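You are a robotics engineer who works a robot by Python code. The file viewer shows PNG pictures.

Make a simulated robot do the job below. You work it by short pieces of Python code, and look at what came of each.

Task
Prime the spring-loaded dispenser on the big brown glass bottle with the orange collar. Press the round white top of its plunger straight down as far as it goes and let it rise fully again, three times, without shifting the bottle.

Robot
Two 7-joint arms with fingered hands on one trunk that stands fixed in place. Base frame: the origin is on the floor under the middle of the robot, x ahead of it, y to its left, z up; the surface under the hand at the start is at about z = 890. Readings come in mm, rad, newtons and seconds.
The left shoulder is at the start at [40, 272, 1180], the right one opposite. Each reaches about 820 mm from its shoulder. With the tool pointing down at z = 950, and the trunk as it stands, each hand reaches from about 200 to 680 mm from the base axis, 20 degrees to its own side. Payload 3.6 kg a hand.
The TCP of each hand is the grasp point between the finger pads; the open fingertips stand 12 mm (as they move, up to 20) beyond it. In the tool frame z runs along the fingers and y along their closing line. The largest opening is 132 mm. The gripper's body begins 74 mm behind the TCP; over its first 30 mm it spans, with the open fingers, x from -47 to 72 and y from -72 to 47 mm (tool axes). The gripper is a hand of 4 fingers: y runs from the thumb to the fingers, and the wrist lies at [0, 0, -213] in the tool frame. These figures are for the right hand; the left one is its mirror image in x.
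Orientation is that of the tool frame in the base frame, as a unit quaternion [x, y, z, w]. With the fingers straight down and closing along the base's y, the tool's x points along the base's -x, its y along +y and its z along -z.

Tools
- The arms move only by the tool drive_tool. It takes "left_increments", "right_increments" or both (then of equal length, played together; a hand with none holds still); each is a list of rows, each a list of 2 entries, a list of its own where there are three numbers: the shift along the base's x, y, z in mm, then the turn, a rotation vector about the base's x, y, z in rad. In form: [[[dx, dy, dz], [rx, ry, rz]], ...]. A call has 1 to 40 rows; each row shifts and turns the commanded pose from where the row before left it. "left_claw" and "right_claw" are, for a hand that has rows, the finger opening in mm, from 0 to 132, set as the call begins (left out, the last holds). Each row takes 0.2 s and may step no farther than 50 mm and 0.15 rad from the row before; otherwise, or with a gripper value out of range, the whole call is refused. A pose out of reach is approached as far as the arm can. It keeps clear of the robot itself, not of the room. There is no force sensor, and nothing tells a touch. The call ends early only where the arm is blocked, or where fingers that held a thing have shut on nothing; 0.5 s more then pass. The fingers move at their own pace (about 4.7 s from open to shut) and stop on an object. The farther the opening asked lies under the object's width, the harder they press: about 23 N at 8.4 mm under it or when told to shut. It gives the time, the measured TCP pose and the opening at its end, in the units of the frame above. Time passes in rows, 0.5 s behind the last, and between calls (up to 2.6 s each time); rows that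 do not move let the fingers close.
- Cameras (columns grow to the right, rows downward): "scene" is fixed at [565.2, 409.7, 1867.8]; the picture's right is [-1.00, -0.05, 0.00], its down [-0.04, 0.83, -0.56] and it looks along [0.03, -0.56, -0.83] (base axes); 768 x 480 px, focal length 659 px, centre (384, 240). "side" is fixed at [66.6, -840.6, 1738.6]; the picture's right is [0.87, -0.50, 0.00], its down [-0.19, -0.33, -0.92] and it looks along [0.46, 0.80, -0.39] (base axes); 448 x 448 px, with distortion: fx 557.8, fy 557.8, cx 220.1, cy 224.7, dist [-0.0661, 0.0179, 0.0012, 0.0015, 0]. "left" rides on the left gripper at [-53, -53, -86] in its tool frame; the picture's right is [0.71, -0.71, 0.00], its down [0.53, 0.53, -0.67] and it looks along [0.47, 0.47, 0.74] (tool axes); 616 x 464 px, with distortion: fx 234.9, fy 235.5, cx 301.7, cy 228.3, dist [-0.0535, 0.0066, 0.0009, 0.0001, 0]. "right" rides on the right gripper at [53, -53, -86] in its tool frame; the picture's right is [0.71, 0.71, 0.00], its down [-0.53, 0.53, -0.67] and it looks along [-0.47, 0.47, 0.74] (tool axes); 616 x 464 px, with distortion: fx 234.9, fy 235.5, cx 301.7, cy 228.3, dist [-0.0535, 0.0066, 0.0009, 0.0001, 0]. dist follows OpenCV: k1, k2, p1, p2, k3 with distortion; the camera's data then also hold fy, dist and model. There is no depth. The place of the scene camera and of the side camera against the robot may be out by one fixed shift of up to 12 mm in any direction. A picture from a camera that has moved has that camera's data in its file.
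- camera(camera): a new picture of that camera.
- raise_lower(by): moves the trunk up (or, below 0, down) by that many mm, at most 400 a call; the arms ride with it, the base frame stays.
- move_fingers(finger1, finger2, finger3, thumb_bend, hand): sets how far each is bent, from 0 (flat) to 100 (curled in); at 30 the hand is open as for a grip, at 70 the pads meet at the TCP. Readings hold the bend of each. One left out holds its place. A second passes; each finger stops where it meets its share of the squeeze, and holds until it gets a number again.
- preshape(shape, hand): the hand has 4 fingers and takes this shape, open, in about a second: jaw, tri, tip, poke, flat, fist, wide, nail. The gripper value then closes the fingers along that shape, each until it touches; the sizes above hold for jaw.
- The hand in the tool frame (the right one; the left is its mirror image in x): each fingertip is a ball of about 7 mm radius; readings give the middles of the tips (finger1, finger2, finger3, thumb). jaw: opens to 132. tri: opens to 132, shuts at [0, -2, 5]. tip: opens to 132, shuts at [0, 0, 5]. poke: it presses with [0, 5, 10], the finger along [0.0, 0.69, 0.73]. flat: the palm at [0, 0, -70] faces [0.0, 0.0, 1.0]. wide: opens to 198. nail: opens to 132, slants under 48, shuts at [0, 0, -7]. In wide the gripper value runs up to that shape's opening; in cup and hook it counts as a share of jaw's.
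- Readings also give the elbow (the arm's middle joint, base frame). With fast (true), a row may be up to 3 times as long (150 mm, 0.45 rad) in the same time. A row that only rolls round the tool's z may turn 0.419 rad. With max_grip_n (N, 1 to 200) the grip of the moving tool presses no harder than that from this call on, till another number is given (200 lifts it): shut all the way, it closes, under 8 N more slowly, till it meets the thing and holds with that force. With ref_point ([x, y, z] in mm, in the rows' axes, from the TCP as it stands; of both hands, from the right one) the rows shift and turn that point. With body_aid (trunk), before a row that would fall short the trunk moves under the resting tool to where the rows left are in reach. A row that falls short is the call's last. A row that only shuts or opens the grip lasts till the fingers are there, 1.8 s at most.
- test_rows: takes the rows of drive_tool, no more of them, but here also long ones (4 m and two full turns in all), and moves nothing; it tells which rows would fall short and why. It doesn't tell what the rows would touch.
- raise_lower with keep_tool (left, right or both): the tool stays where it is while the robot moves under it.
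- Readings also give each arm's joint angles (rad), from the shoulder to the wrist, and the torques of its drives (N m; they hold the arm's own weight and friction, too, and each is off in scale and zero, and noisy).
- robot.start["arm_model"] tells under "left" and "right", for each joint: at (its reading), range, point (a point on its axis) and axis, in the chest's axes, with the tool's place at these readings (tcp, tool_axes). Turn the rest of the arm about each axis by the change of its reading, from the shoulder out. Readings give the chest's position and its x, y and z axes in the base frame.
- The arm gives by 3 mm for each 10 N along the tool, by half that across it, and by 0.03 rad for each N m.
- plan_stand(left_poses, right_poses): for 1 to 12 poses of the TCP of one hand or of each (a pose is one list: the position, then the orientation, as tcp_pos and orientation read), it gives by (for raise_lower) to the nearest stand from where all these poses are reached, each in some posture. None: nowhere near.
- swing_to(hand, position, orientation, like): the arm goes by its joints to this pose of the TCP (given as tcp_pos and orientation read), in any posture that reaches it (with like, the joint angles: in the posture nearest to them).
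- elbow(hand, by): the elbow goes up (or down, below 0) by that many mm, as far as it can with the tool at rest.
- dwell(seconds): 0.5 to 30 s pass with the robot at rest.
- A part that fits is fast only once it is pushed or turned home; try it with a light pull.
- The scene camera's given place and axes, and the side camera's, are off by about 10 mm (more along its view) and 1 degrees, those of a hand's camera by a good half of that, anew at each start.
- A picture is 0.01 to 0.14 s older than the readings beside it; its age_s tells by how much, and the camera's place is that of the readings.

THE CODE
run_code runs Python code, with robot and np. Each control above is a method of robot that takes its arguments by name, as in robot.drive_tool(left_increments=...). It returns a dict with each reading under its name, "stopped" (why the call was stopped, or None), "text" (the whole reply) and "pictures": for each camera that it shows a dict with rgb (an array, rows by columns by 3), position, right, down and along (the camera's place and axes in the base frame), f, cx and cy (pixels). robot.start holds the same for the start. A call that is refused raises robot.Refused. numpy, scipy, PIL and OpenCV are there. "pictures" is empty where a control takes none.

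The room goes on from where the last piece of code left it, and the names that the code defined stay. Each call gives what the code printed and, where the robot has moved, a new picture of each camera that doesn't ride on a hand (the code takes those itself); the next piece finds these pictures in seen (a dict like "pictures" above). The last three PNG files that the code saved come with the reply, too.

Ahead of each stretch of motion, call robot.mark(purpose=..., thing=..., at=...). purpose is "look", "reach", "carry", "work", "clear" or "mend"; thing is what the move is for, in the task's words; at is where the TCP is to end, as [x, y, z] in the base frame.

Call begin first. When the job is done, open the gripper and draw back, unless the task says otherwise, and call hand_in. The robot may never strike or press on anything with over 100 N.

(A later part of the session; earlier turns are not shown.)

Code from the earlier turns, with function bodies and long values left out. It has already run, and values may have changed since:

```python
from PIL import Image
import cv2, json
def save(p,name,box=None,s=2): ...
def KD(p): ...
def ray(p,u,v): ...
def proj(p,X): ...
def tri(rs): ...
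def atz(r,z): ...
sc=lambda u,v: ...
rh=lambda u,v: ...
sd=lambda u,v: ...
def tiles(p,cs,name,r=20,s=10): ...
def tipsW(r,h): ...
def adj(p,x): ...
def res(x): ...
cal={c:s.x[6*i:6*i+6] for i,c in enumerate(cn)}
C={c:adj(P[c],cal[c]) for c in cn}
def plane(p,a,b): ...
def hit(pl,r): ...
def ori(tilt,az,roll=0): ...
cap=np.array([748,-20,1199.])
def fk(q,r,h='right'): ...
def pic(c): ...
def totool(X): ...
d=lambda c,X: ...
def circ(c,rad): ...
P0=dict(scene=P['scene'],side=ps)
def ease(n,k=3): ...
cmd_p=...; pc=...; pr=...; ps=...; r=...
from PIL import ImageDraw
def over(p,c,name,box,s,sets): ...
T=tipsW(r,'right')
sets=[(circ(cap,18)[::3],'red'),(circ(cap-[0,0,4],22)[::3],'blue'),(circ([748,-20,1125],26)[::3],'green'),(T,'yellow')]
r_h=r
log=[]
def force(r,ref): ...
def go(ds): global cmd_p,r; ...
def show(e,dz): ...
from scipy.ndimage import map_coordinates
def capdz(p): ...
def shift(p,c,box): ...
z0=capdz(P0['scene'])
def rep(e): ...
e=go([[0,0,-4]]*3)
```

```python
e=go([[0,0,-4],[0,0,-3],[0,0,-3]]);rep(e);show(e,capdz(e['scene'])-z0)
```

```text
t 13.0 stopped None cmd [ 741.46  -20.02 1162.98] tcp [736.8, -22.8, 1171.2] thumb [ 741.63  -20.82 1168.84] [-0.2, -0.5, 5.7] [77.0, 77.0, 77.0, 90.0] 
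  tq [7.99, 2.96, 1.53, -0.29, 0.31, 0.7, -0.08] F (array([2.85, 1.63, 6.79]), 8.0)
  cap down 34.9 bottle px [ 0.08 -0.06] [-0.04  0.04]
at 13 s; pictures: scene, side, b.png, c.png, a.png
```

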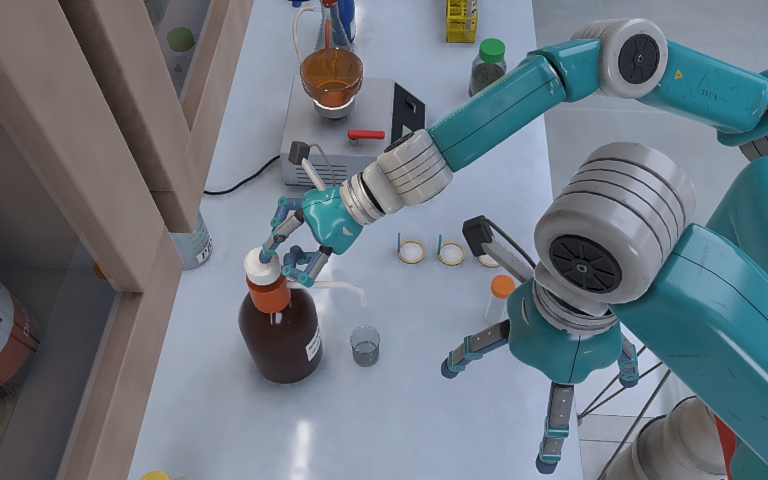

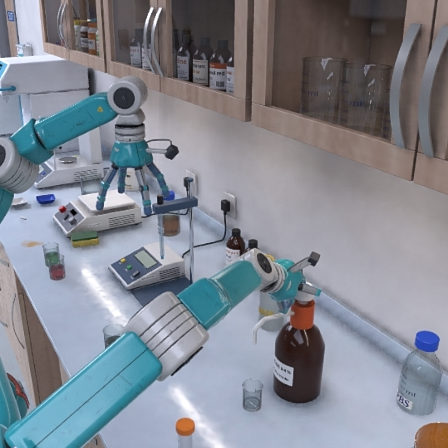

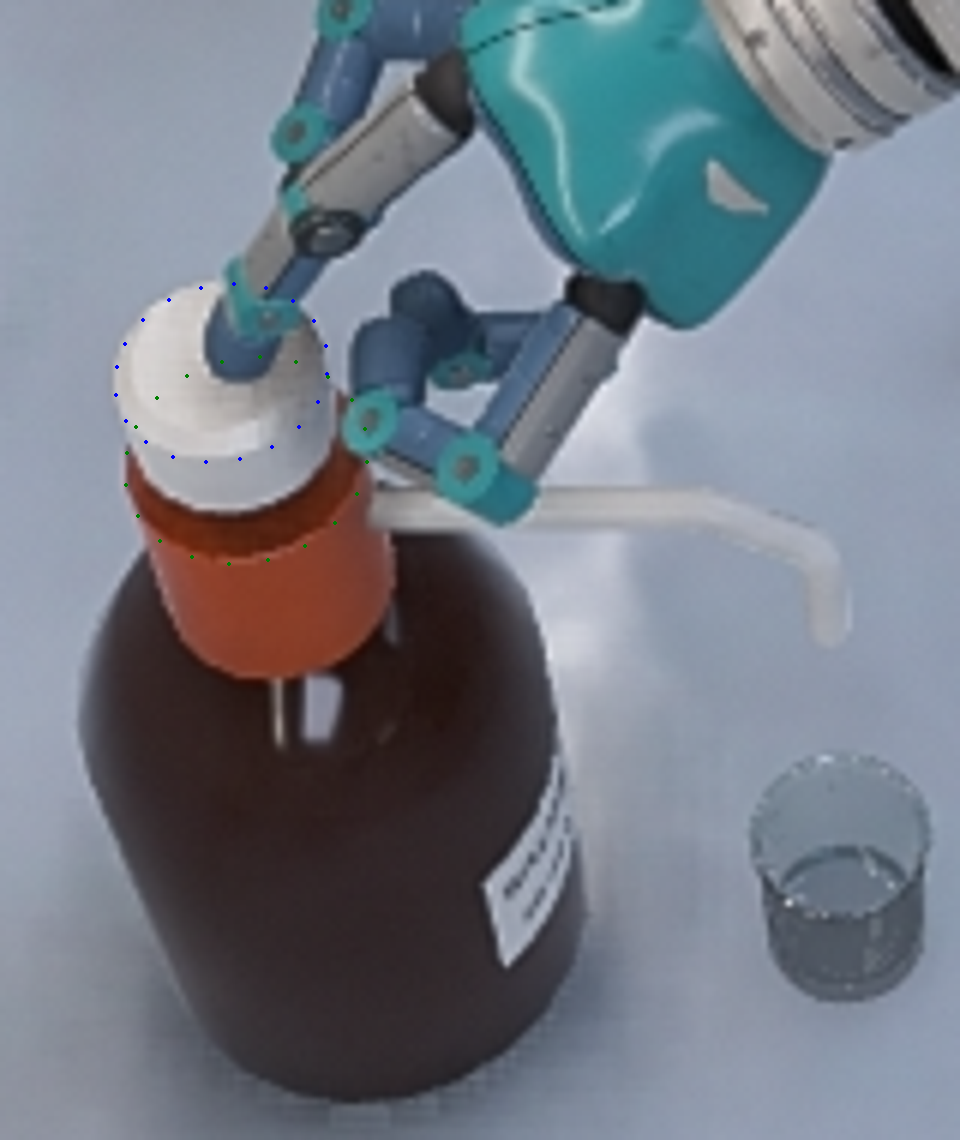

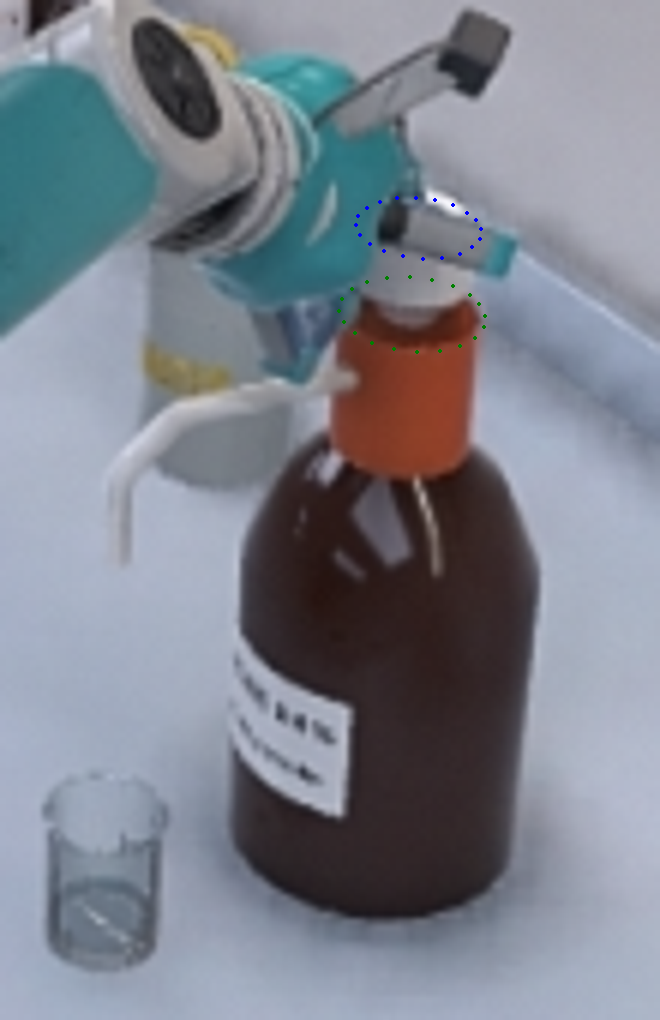

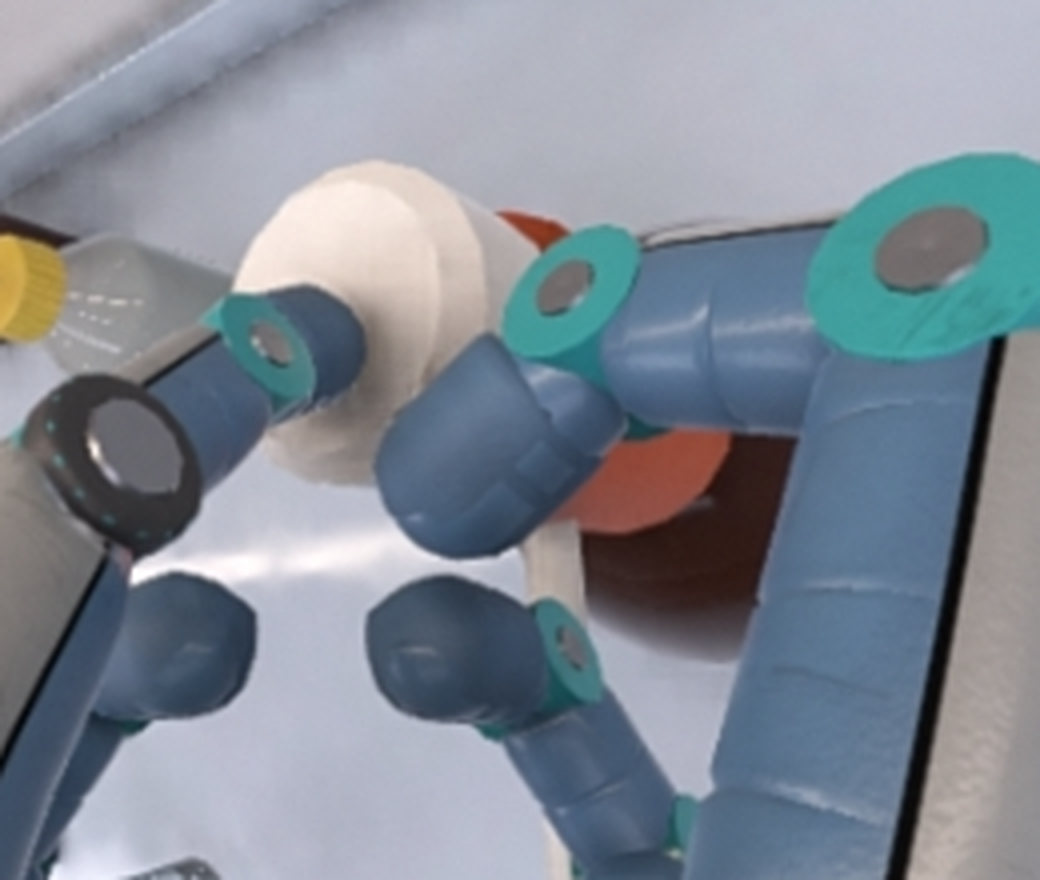

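```python
e=go([[0.5,0.2,-2.5],[0.5,0.2,-2.5]]);rep(e);show(e,capdz(e['scene'])-z0);print(r['chest position'],r['chest axes'],r['right_orientation'])
```

```text
t 13.9 stopped None cmd [ 742.46  -19.62 1157.98] tcp [738.7, -22.2, 1170.8] thumb [ 743.55  -20.22 1168.49] [-0.2, -0.5, 5.7] [77.0, 77.0, 77.0, 89.0] 
  tq [5.7, 1.87, 0.65, 1.02, 0.66, 1.25, -0.08] F (array([ 4.46,  2.21, 10.22]), 11.9)
  cap down 34.9 bottle px [ 0.08 -0.06] [-0.05  0.02]
[5.0, -0.7, 1145.2] [[0.9996, -0.0001, -0.0286], [0.0001, 1.0, 0.0002], [0.0286, -0.0002, 0.9996]] [0.706, -0.494, 0.292, -0.417]
at 14 s; pictures: scene, side, b.png, c.png, a.png
```

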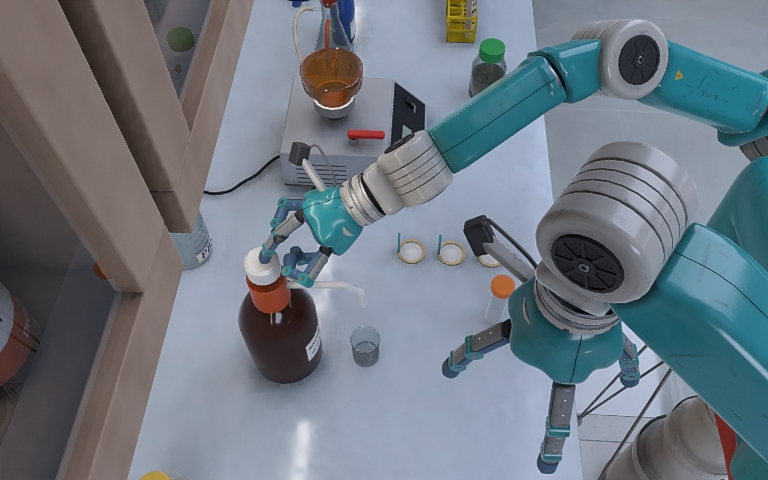

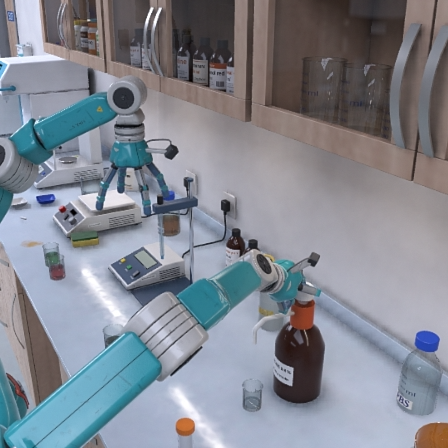

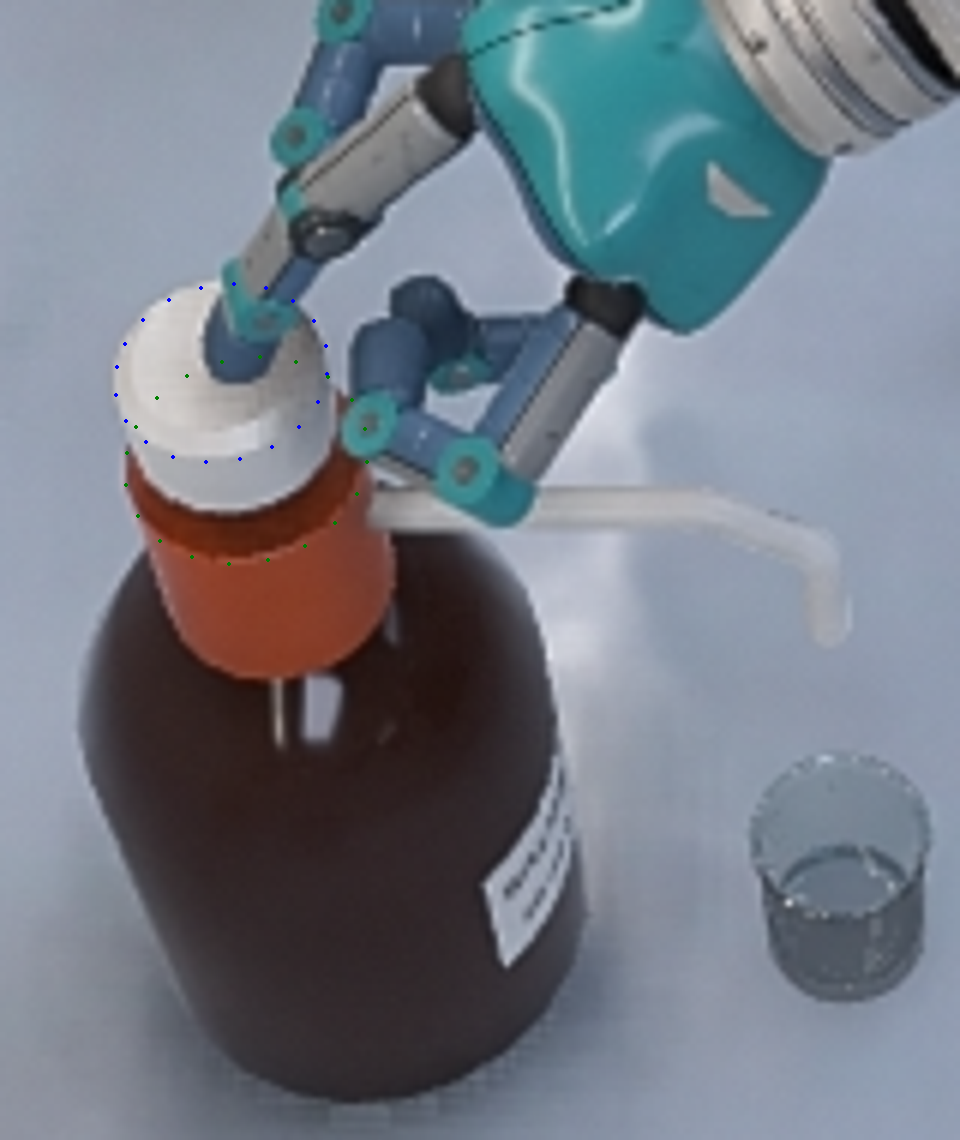

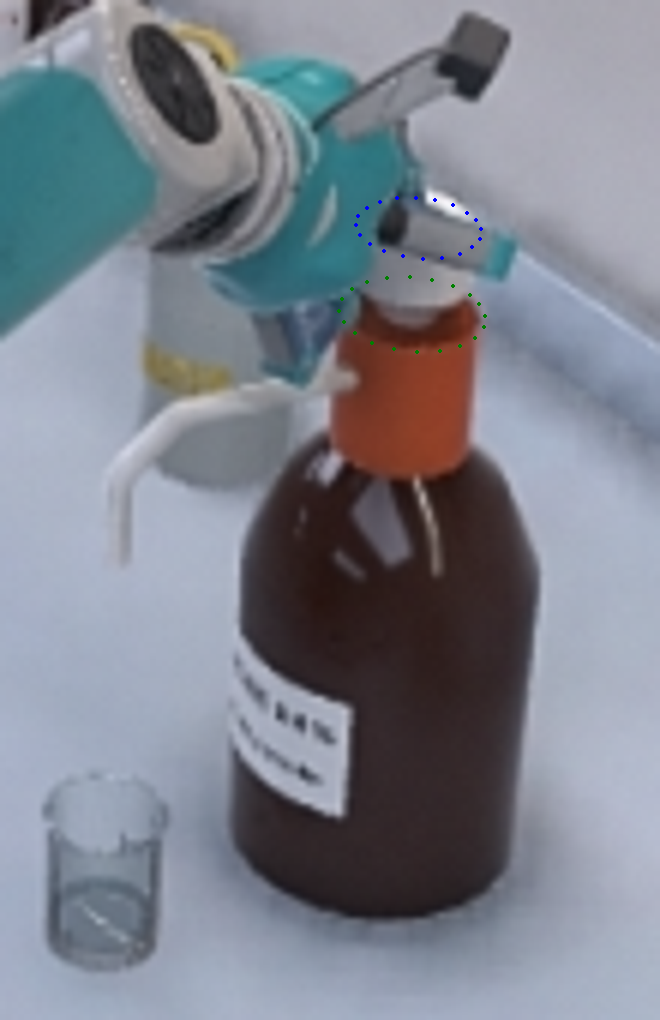

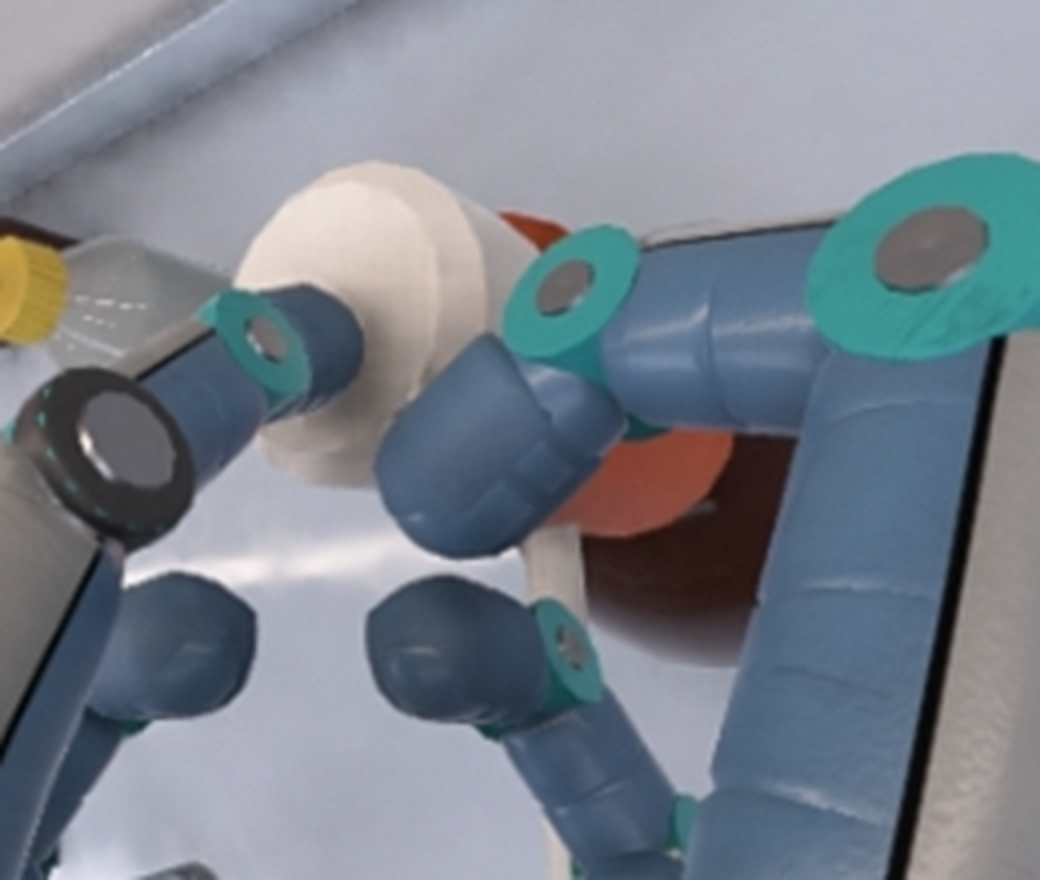

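```python
top=np.array([742.5,-19.6,1218.]);bot=np.array([742.5,-19.6,1159.])
robot.mark(purpose="work",thing="round white top of the dispenser's plunger",at=top.tolist())
e=go(np.outer(ease(8,1),top-cmd_p));rep(e);show(e,0)
```

```text
t 16.0 stopped None cmd [ 742.5  -19.6 1218. ] tcp [739.8, -22.2, 1220.1] thumb [ 743.39  -20.36 1216.64] [-0.5, 1.0, 5.2] [77.0, 77.0, 77.0, 91.0] 
  tq [12.2, 4.82, 4.31, -2.95, -0.3, -0.51, -0.17] F (array([ 0.66, -0.08, -0.22]), -0.1)
  cap down 0.0 bottle px [ 0.07 -0.02] [-0.02  0.03]
at 16 s; pictures: scene, side, b.png, c.png, a.png
```

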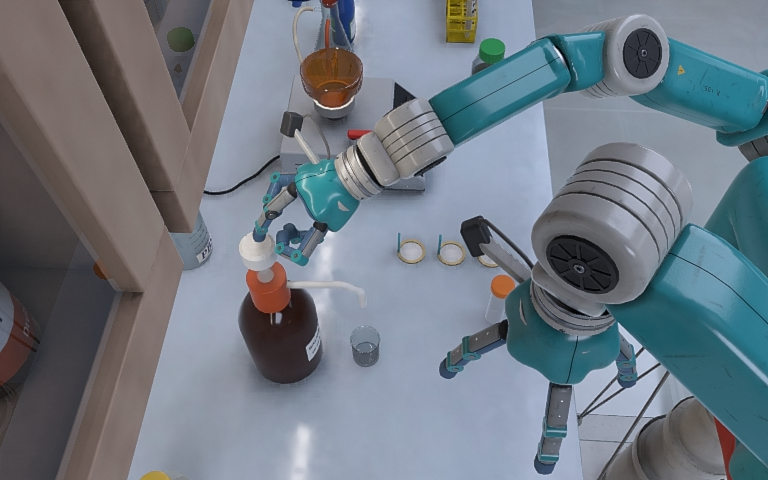

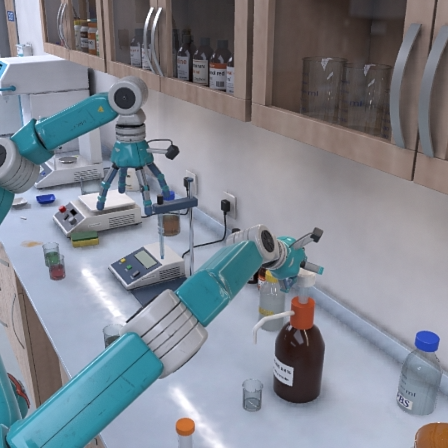

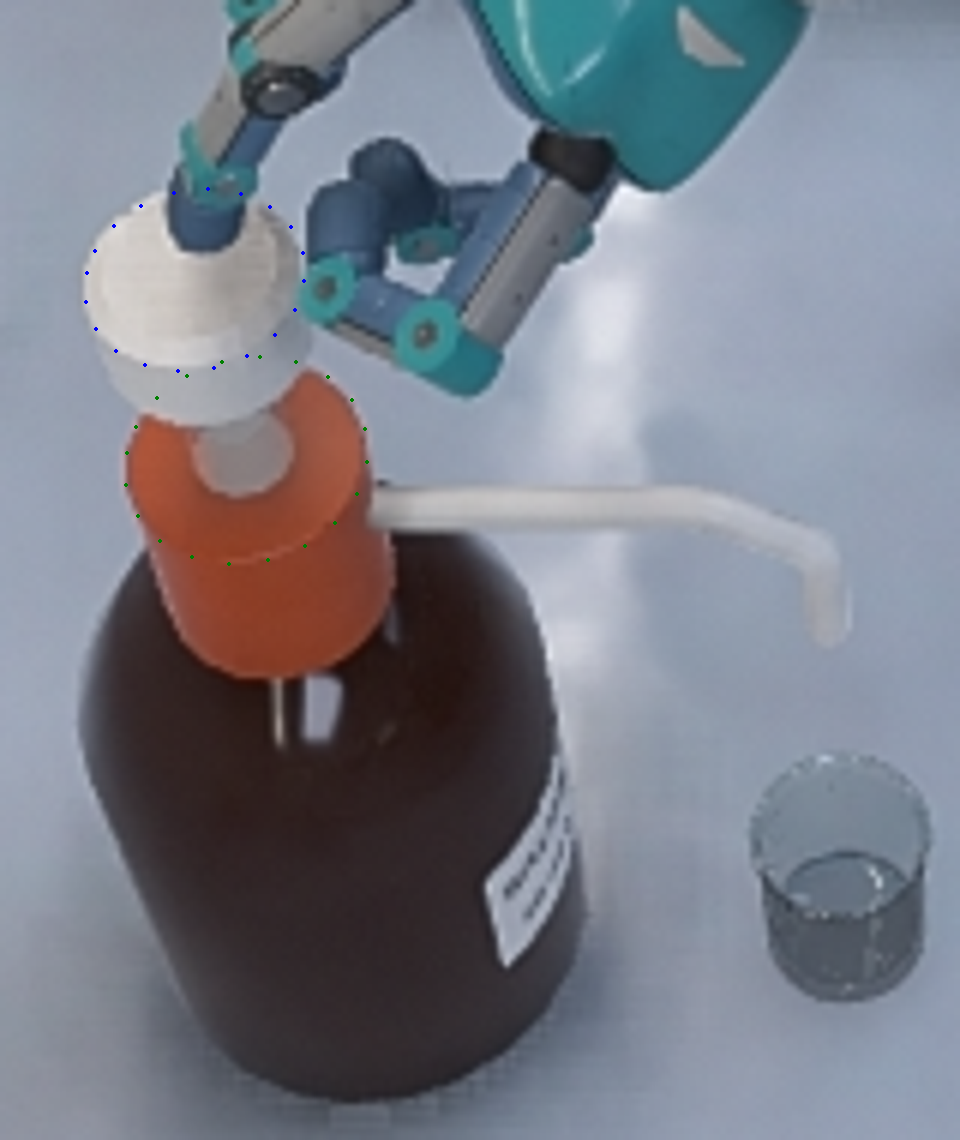

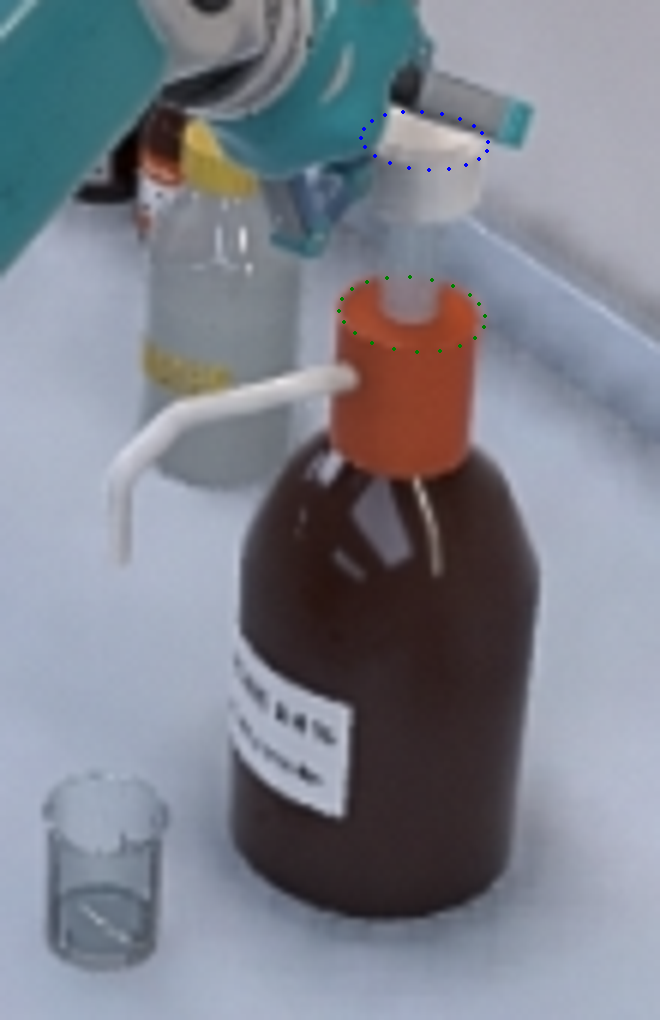

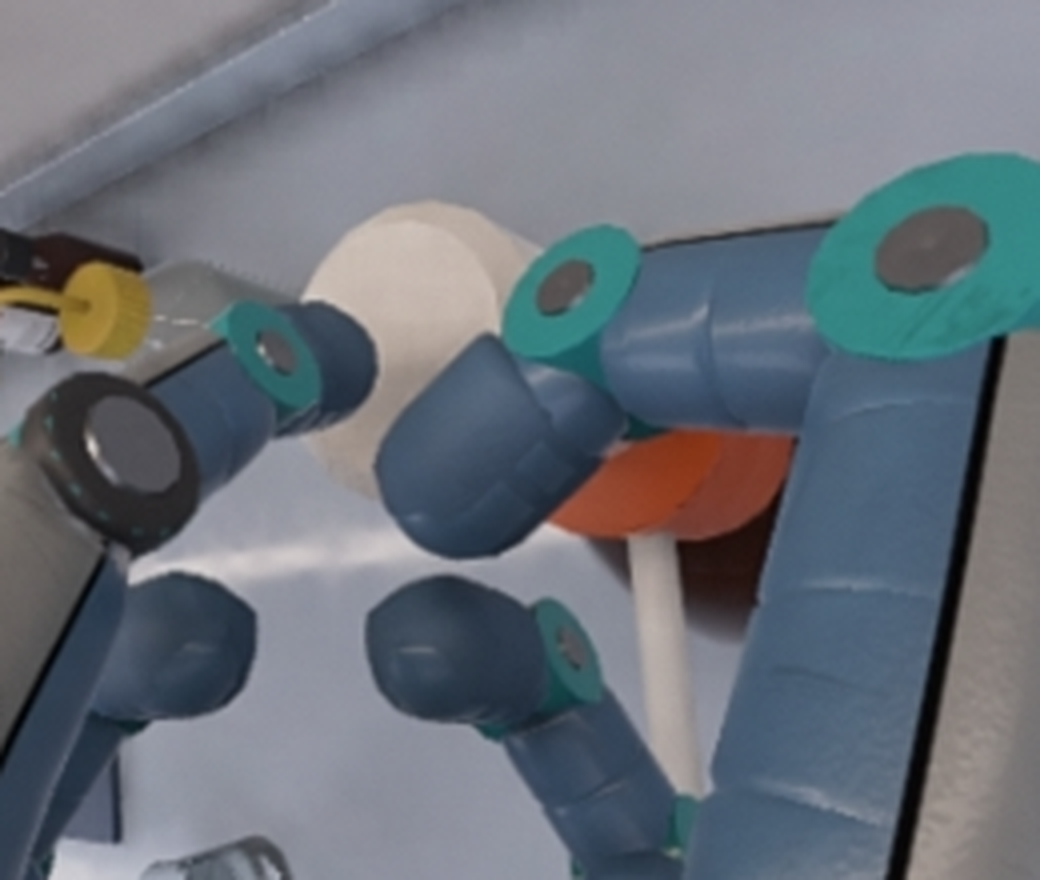

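```python
def stroke():
    robot.mark(purpose="work",thing="round white top of the dispenser's plunger",at=bot.tolist())
    e=go(np.outer(ease(12,1),bot-cmd_p));rep(e);save(e['scene'],'a.png',(225,200,385,390),5)
    if capdz(e['scene'])-z0<34.3 or e['r']['stopped']:print('not at the stop');return
    robot.mark(purpose="work",thing="round white top of the dispenser's plunger",at=top.tolist())
    e=go(np.outer(ease(8,1),top-cmd_p));rep(e);save(e['scene'],'b.png',(225,200,385,390),5)
stroke()
```

```text
t 18.8 stopped None cmd [ 742.5  -19.6 1159. ] tcp [738.7, -21.6, 1170.7] thumb [ 744.8   -19.92 1170.51] [0.5, -2.9, 5.6] [77.0, 77.0, 77.0, 87.0] 
  tq [6.46, 1.99, 1.19, 0.18, 0.54, 0.99, -0.14] F (array([3.1 , 1.59, 8.98]), 10.2)
  cap down 34.9 bottle px [ 0.08 -0.06] [-0.05  0.02]
t 20.8 stopped None cmd [ 742.5  -19.6 1218. ] tcp [741.0, -21.9, 1220.2] thumb [ 744.39  -21.3  1216.87] [0.6, 1.2, 4.6] [77.0, 77.0, 77.0, 91.0] 
  tq [12.26, 5.09, 3.9, -2.95, -0.42, -0.73, -0.09] F (array([-1.8 , -0.72, -0.18]), -0.8)
  cap down 0.1 bottle px [ 0.07 -0.04] [-0.02  0.03]
at 21 s; pictures: scene, side, a.png, b.png
```

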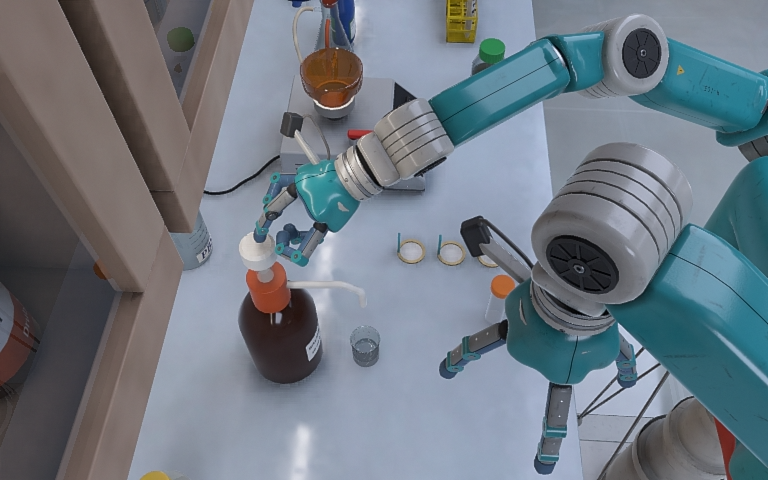

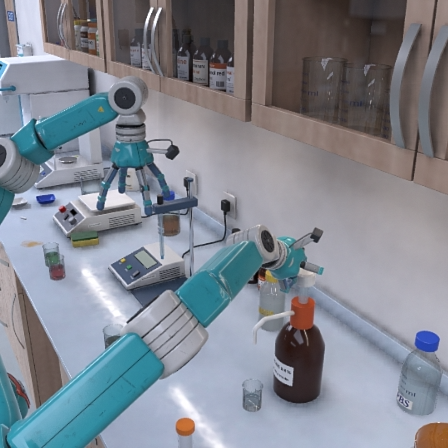

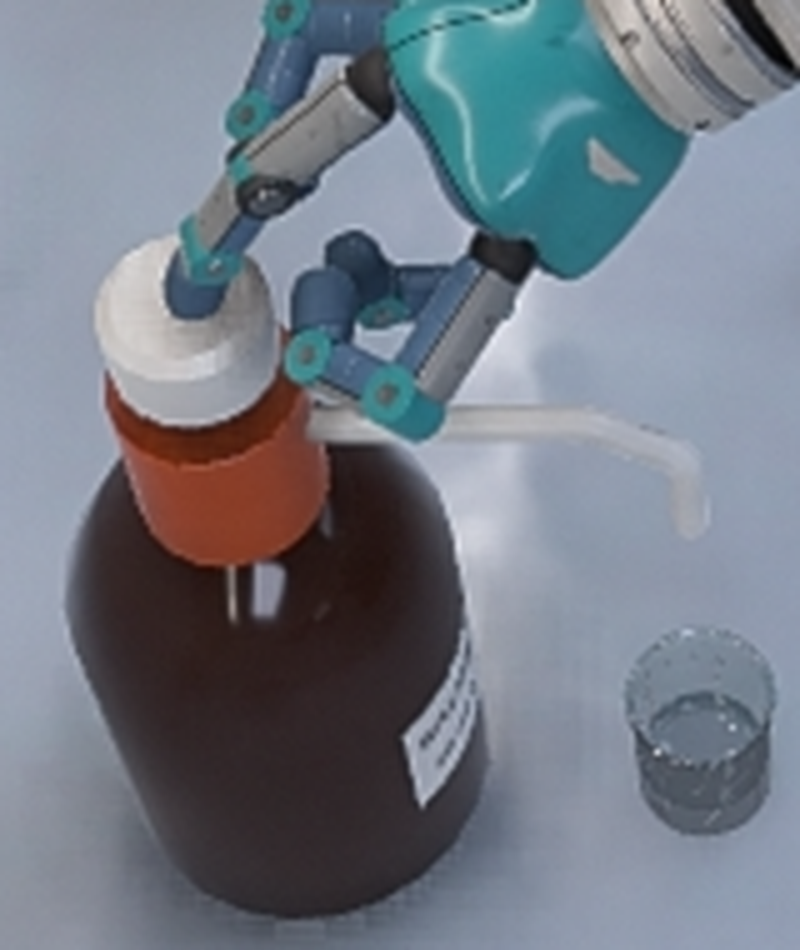

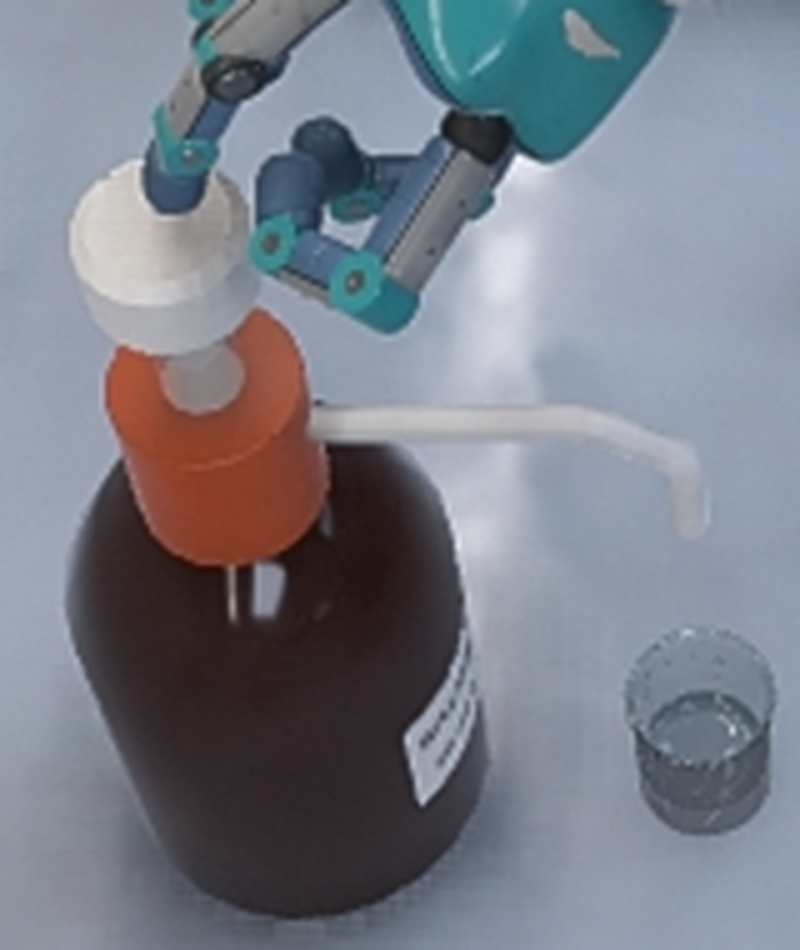

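```python
stroke()
```

```text
t 23.7 stopped None cmd [ 742.5  -19.6 1159. ] tcp [738.3, -22.3, 1169.5] thumb [ 745.35  -20.05 1169.62] [0.3, -3.7, 6.4] [77.0, 77.0, 77.0, 88.0] 
  tq [5.82, 2.4, 0.66, 0.32, 0.52, 1.05, -0.12] F (array([1.58, 1.59, 9.78]), 10.7)
  cap down 34.9 bottle px [ 0.07 -0.04] [-0.03  0.03]
t 25.6 stopped None cmd [ 742.5  -19.6 1218. ] tcp [739.2, -21.3, 1219.2] thumb [ 740.75  -19.88 1215.55] [-0.8, 2.2, 3.5] [77.0, 77.0, 77.0, 92.0] 
  tq [12.73, 4.76, 4.14, -2.42, -0.33, -0.62, -0.17] F (array([ 0.57, -0.5 , -0.36]), -0.4)
  cap down 0.1 bottle px [ 0.05 -0.03] [-0.02  0.02]
at 26 s; pictures: scene, side, a.png, b.png
```

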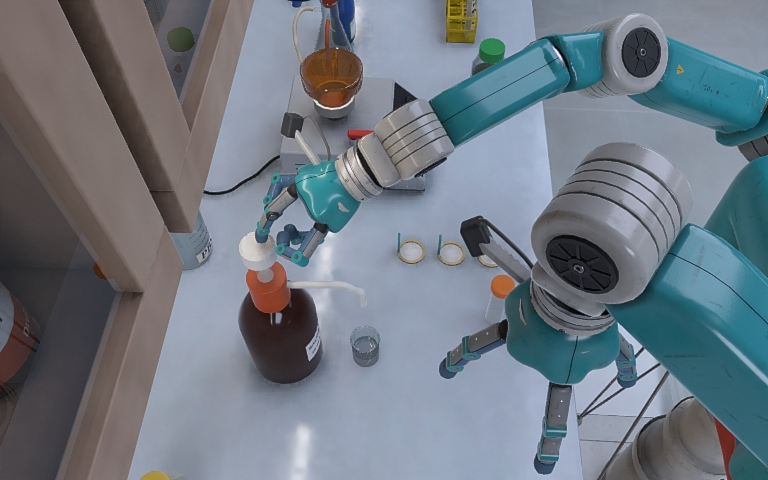

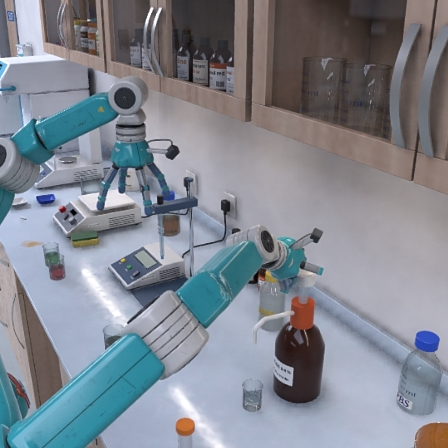

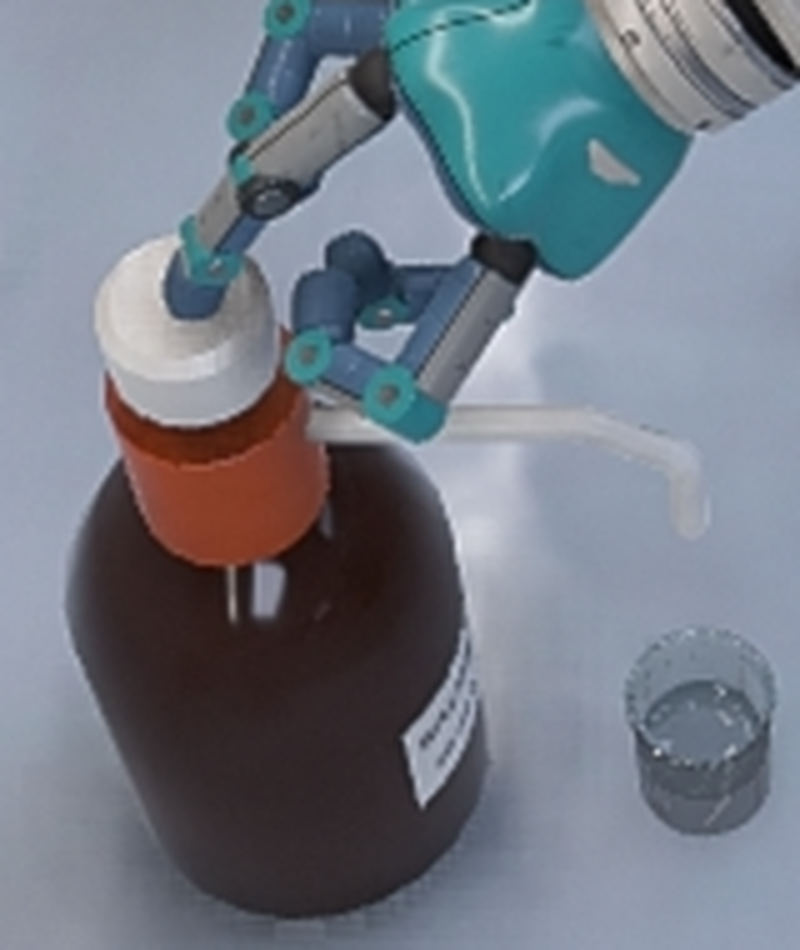

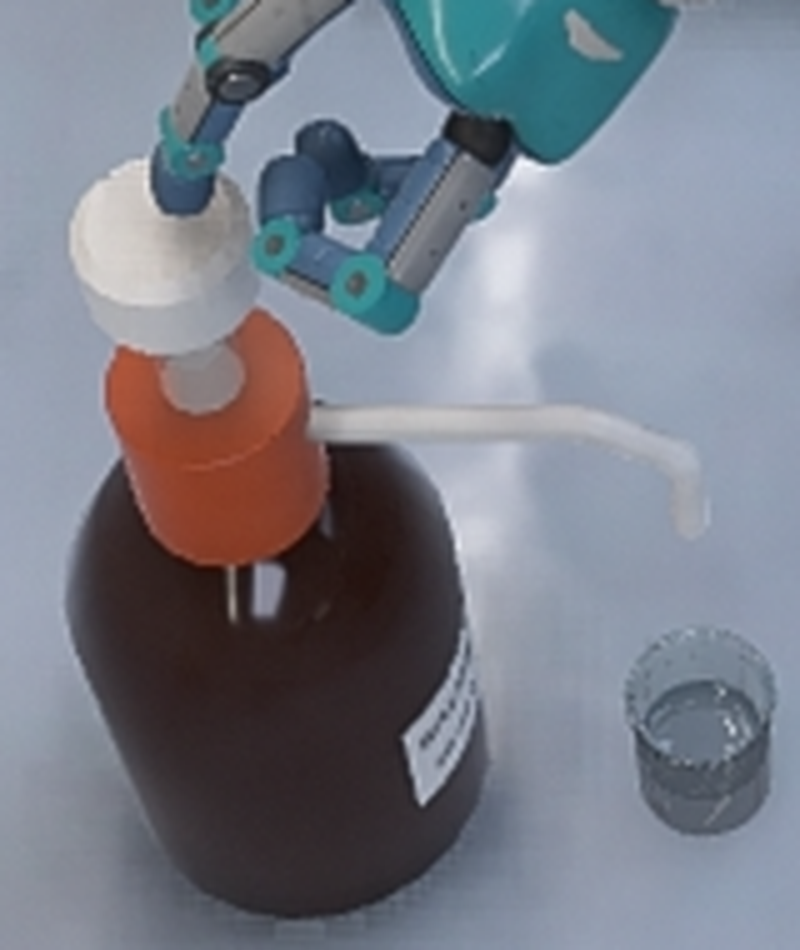

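```python
end=np.array([610,-110,1295.])
rows=[[d.tolist(),[0,0,0]] for d in np.outer(ease(8,2),end-cmd_p)]
t=robot.test_rows(right_increments=rows);print(t['text'])
if 'every row is in reach' in t['text']:
    robot.mark(purpose="clear",thing="dispenser on the big brown glass bottle",at=end.tolist())
    e=go([x[0] for x in rows])
    r=robot.preshape(shape='jaw',hand='right');print(r['right_width'],r['stopped'])
    e=dict(scene=pic('scene'),side=pic('side'));rep(e);save(e['scene'],'a.png',(220,215,420,410),5)
```

```text
every row is in reach
right fingertips at the last pose, as now bent (base frame): [[592.0, -137.0, 1309.0], [576.0, -123.0, 1292.0], [579.0, -102.0, 1309.0], [610.0, -111.0, 1291.0]]
t 27.7 stopped None cmd [ 610. -110. 1295.] tcp [607.3, -113.2, 1294.1] thumb [ 610.85 -111.8  1291.11] [-0.1, 0.7, 4.8] [77.0, 77.0, 77.0, 90.0] 
  tq [8.51, 1.71, 5.14, -3.25, -0.22, -0.45, -0.11] F (array([-5.15, -3.2 ,  3.54]), 1.3)
128.0 None
  cap down 0.0 bottle px [ 0.03 -0.01] [-0.02  0.02]
at 29 s; pictures: scene, side, a.png
```

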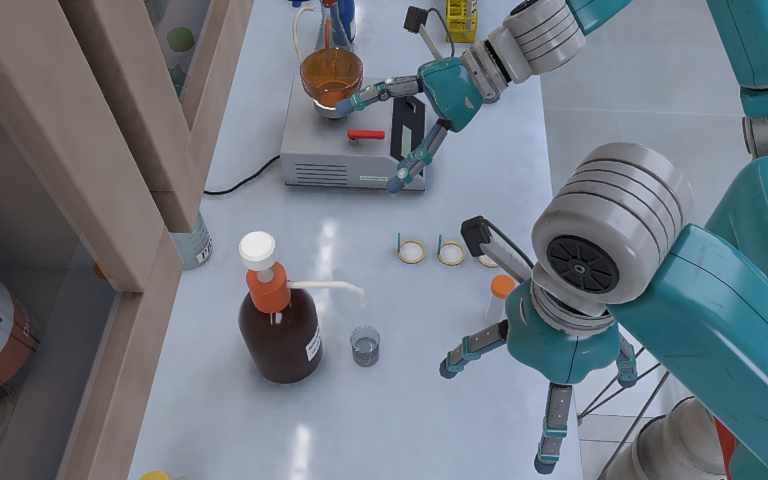

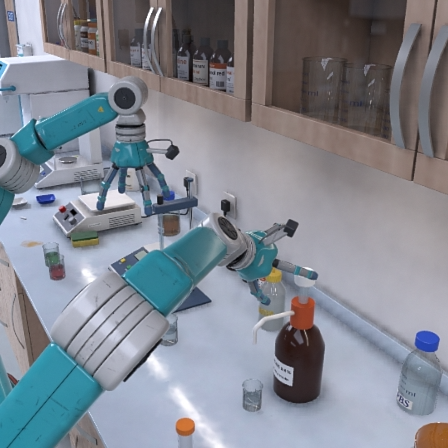

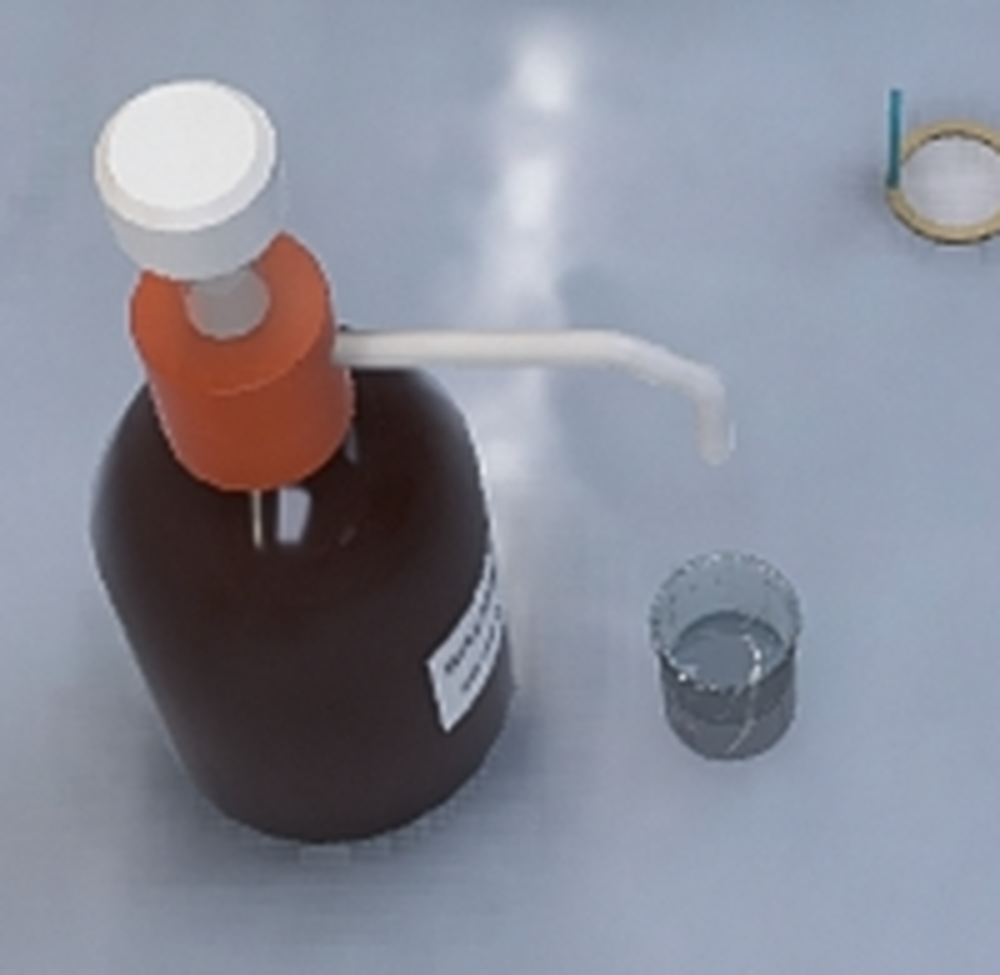

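Request:
hand_in()

```text
Handed in.
```

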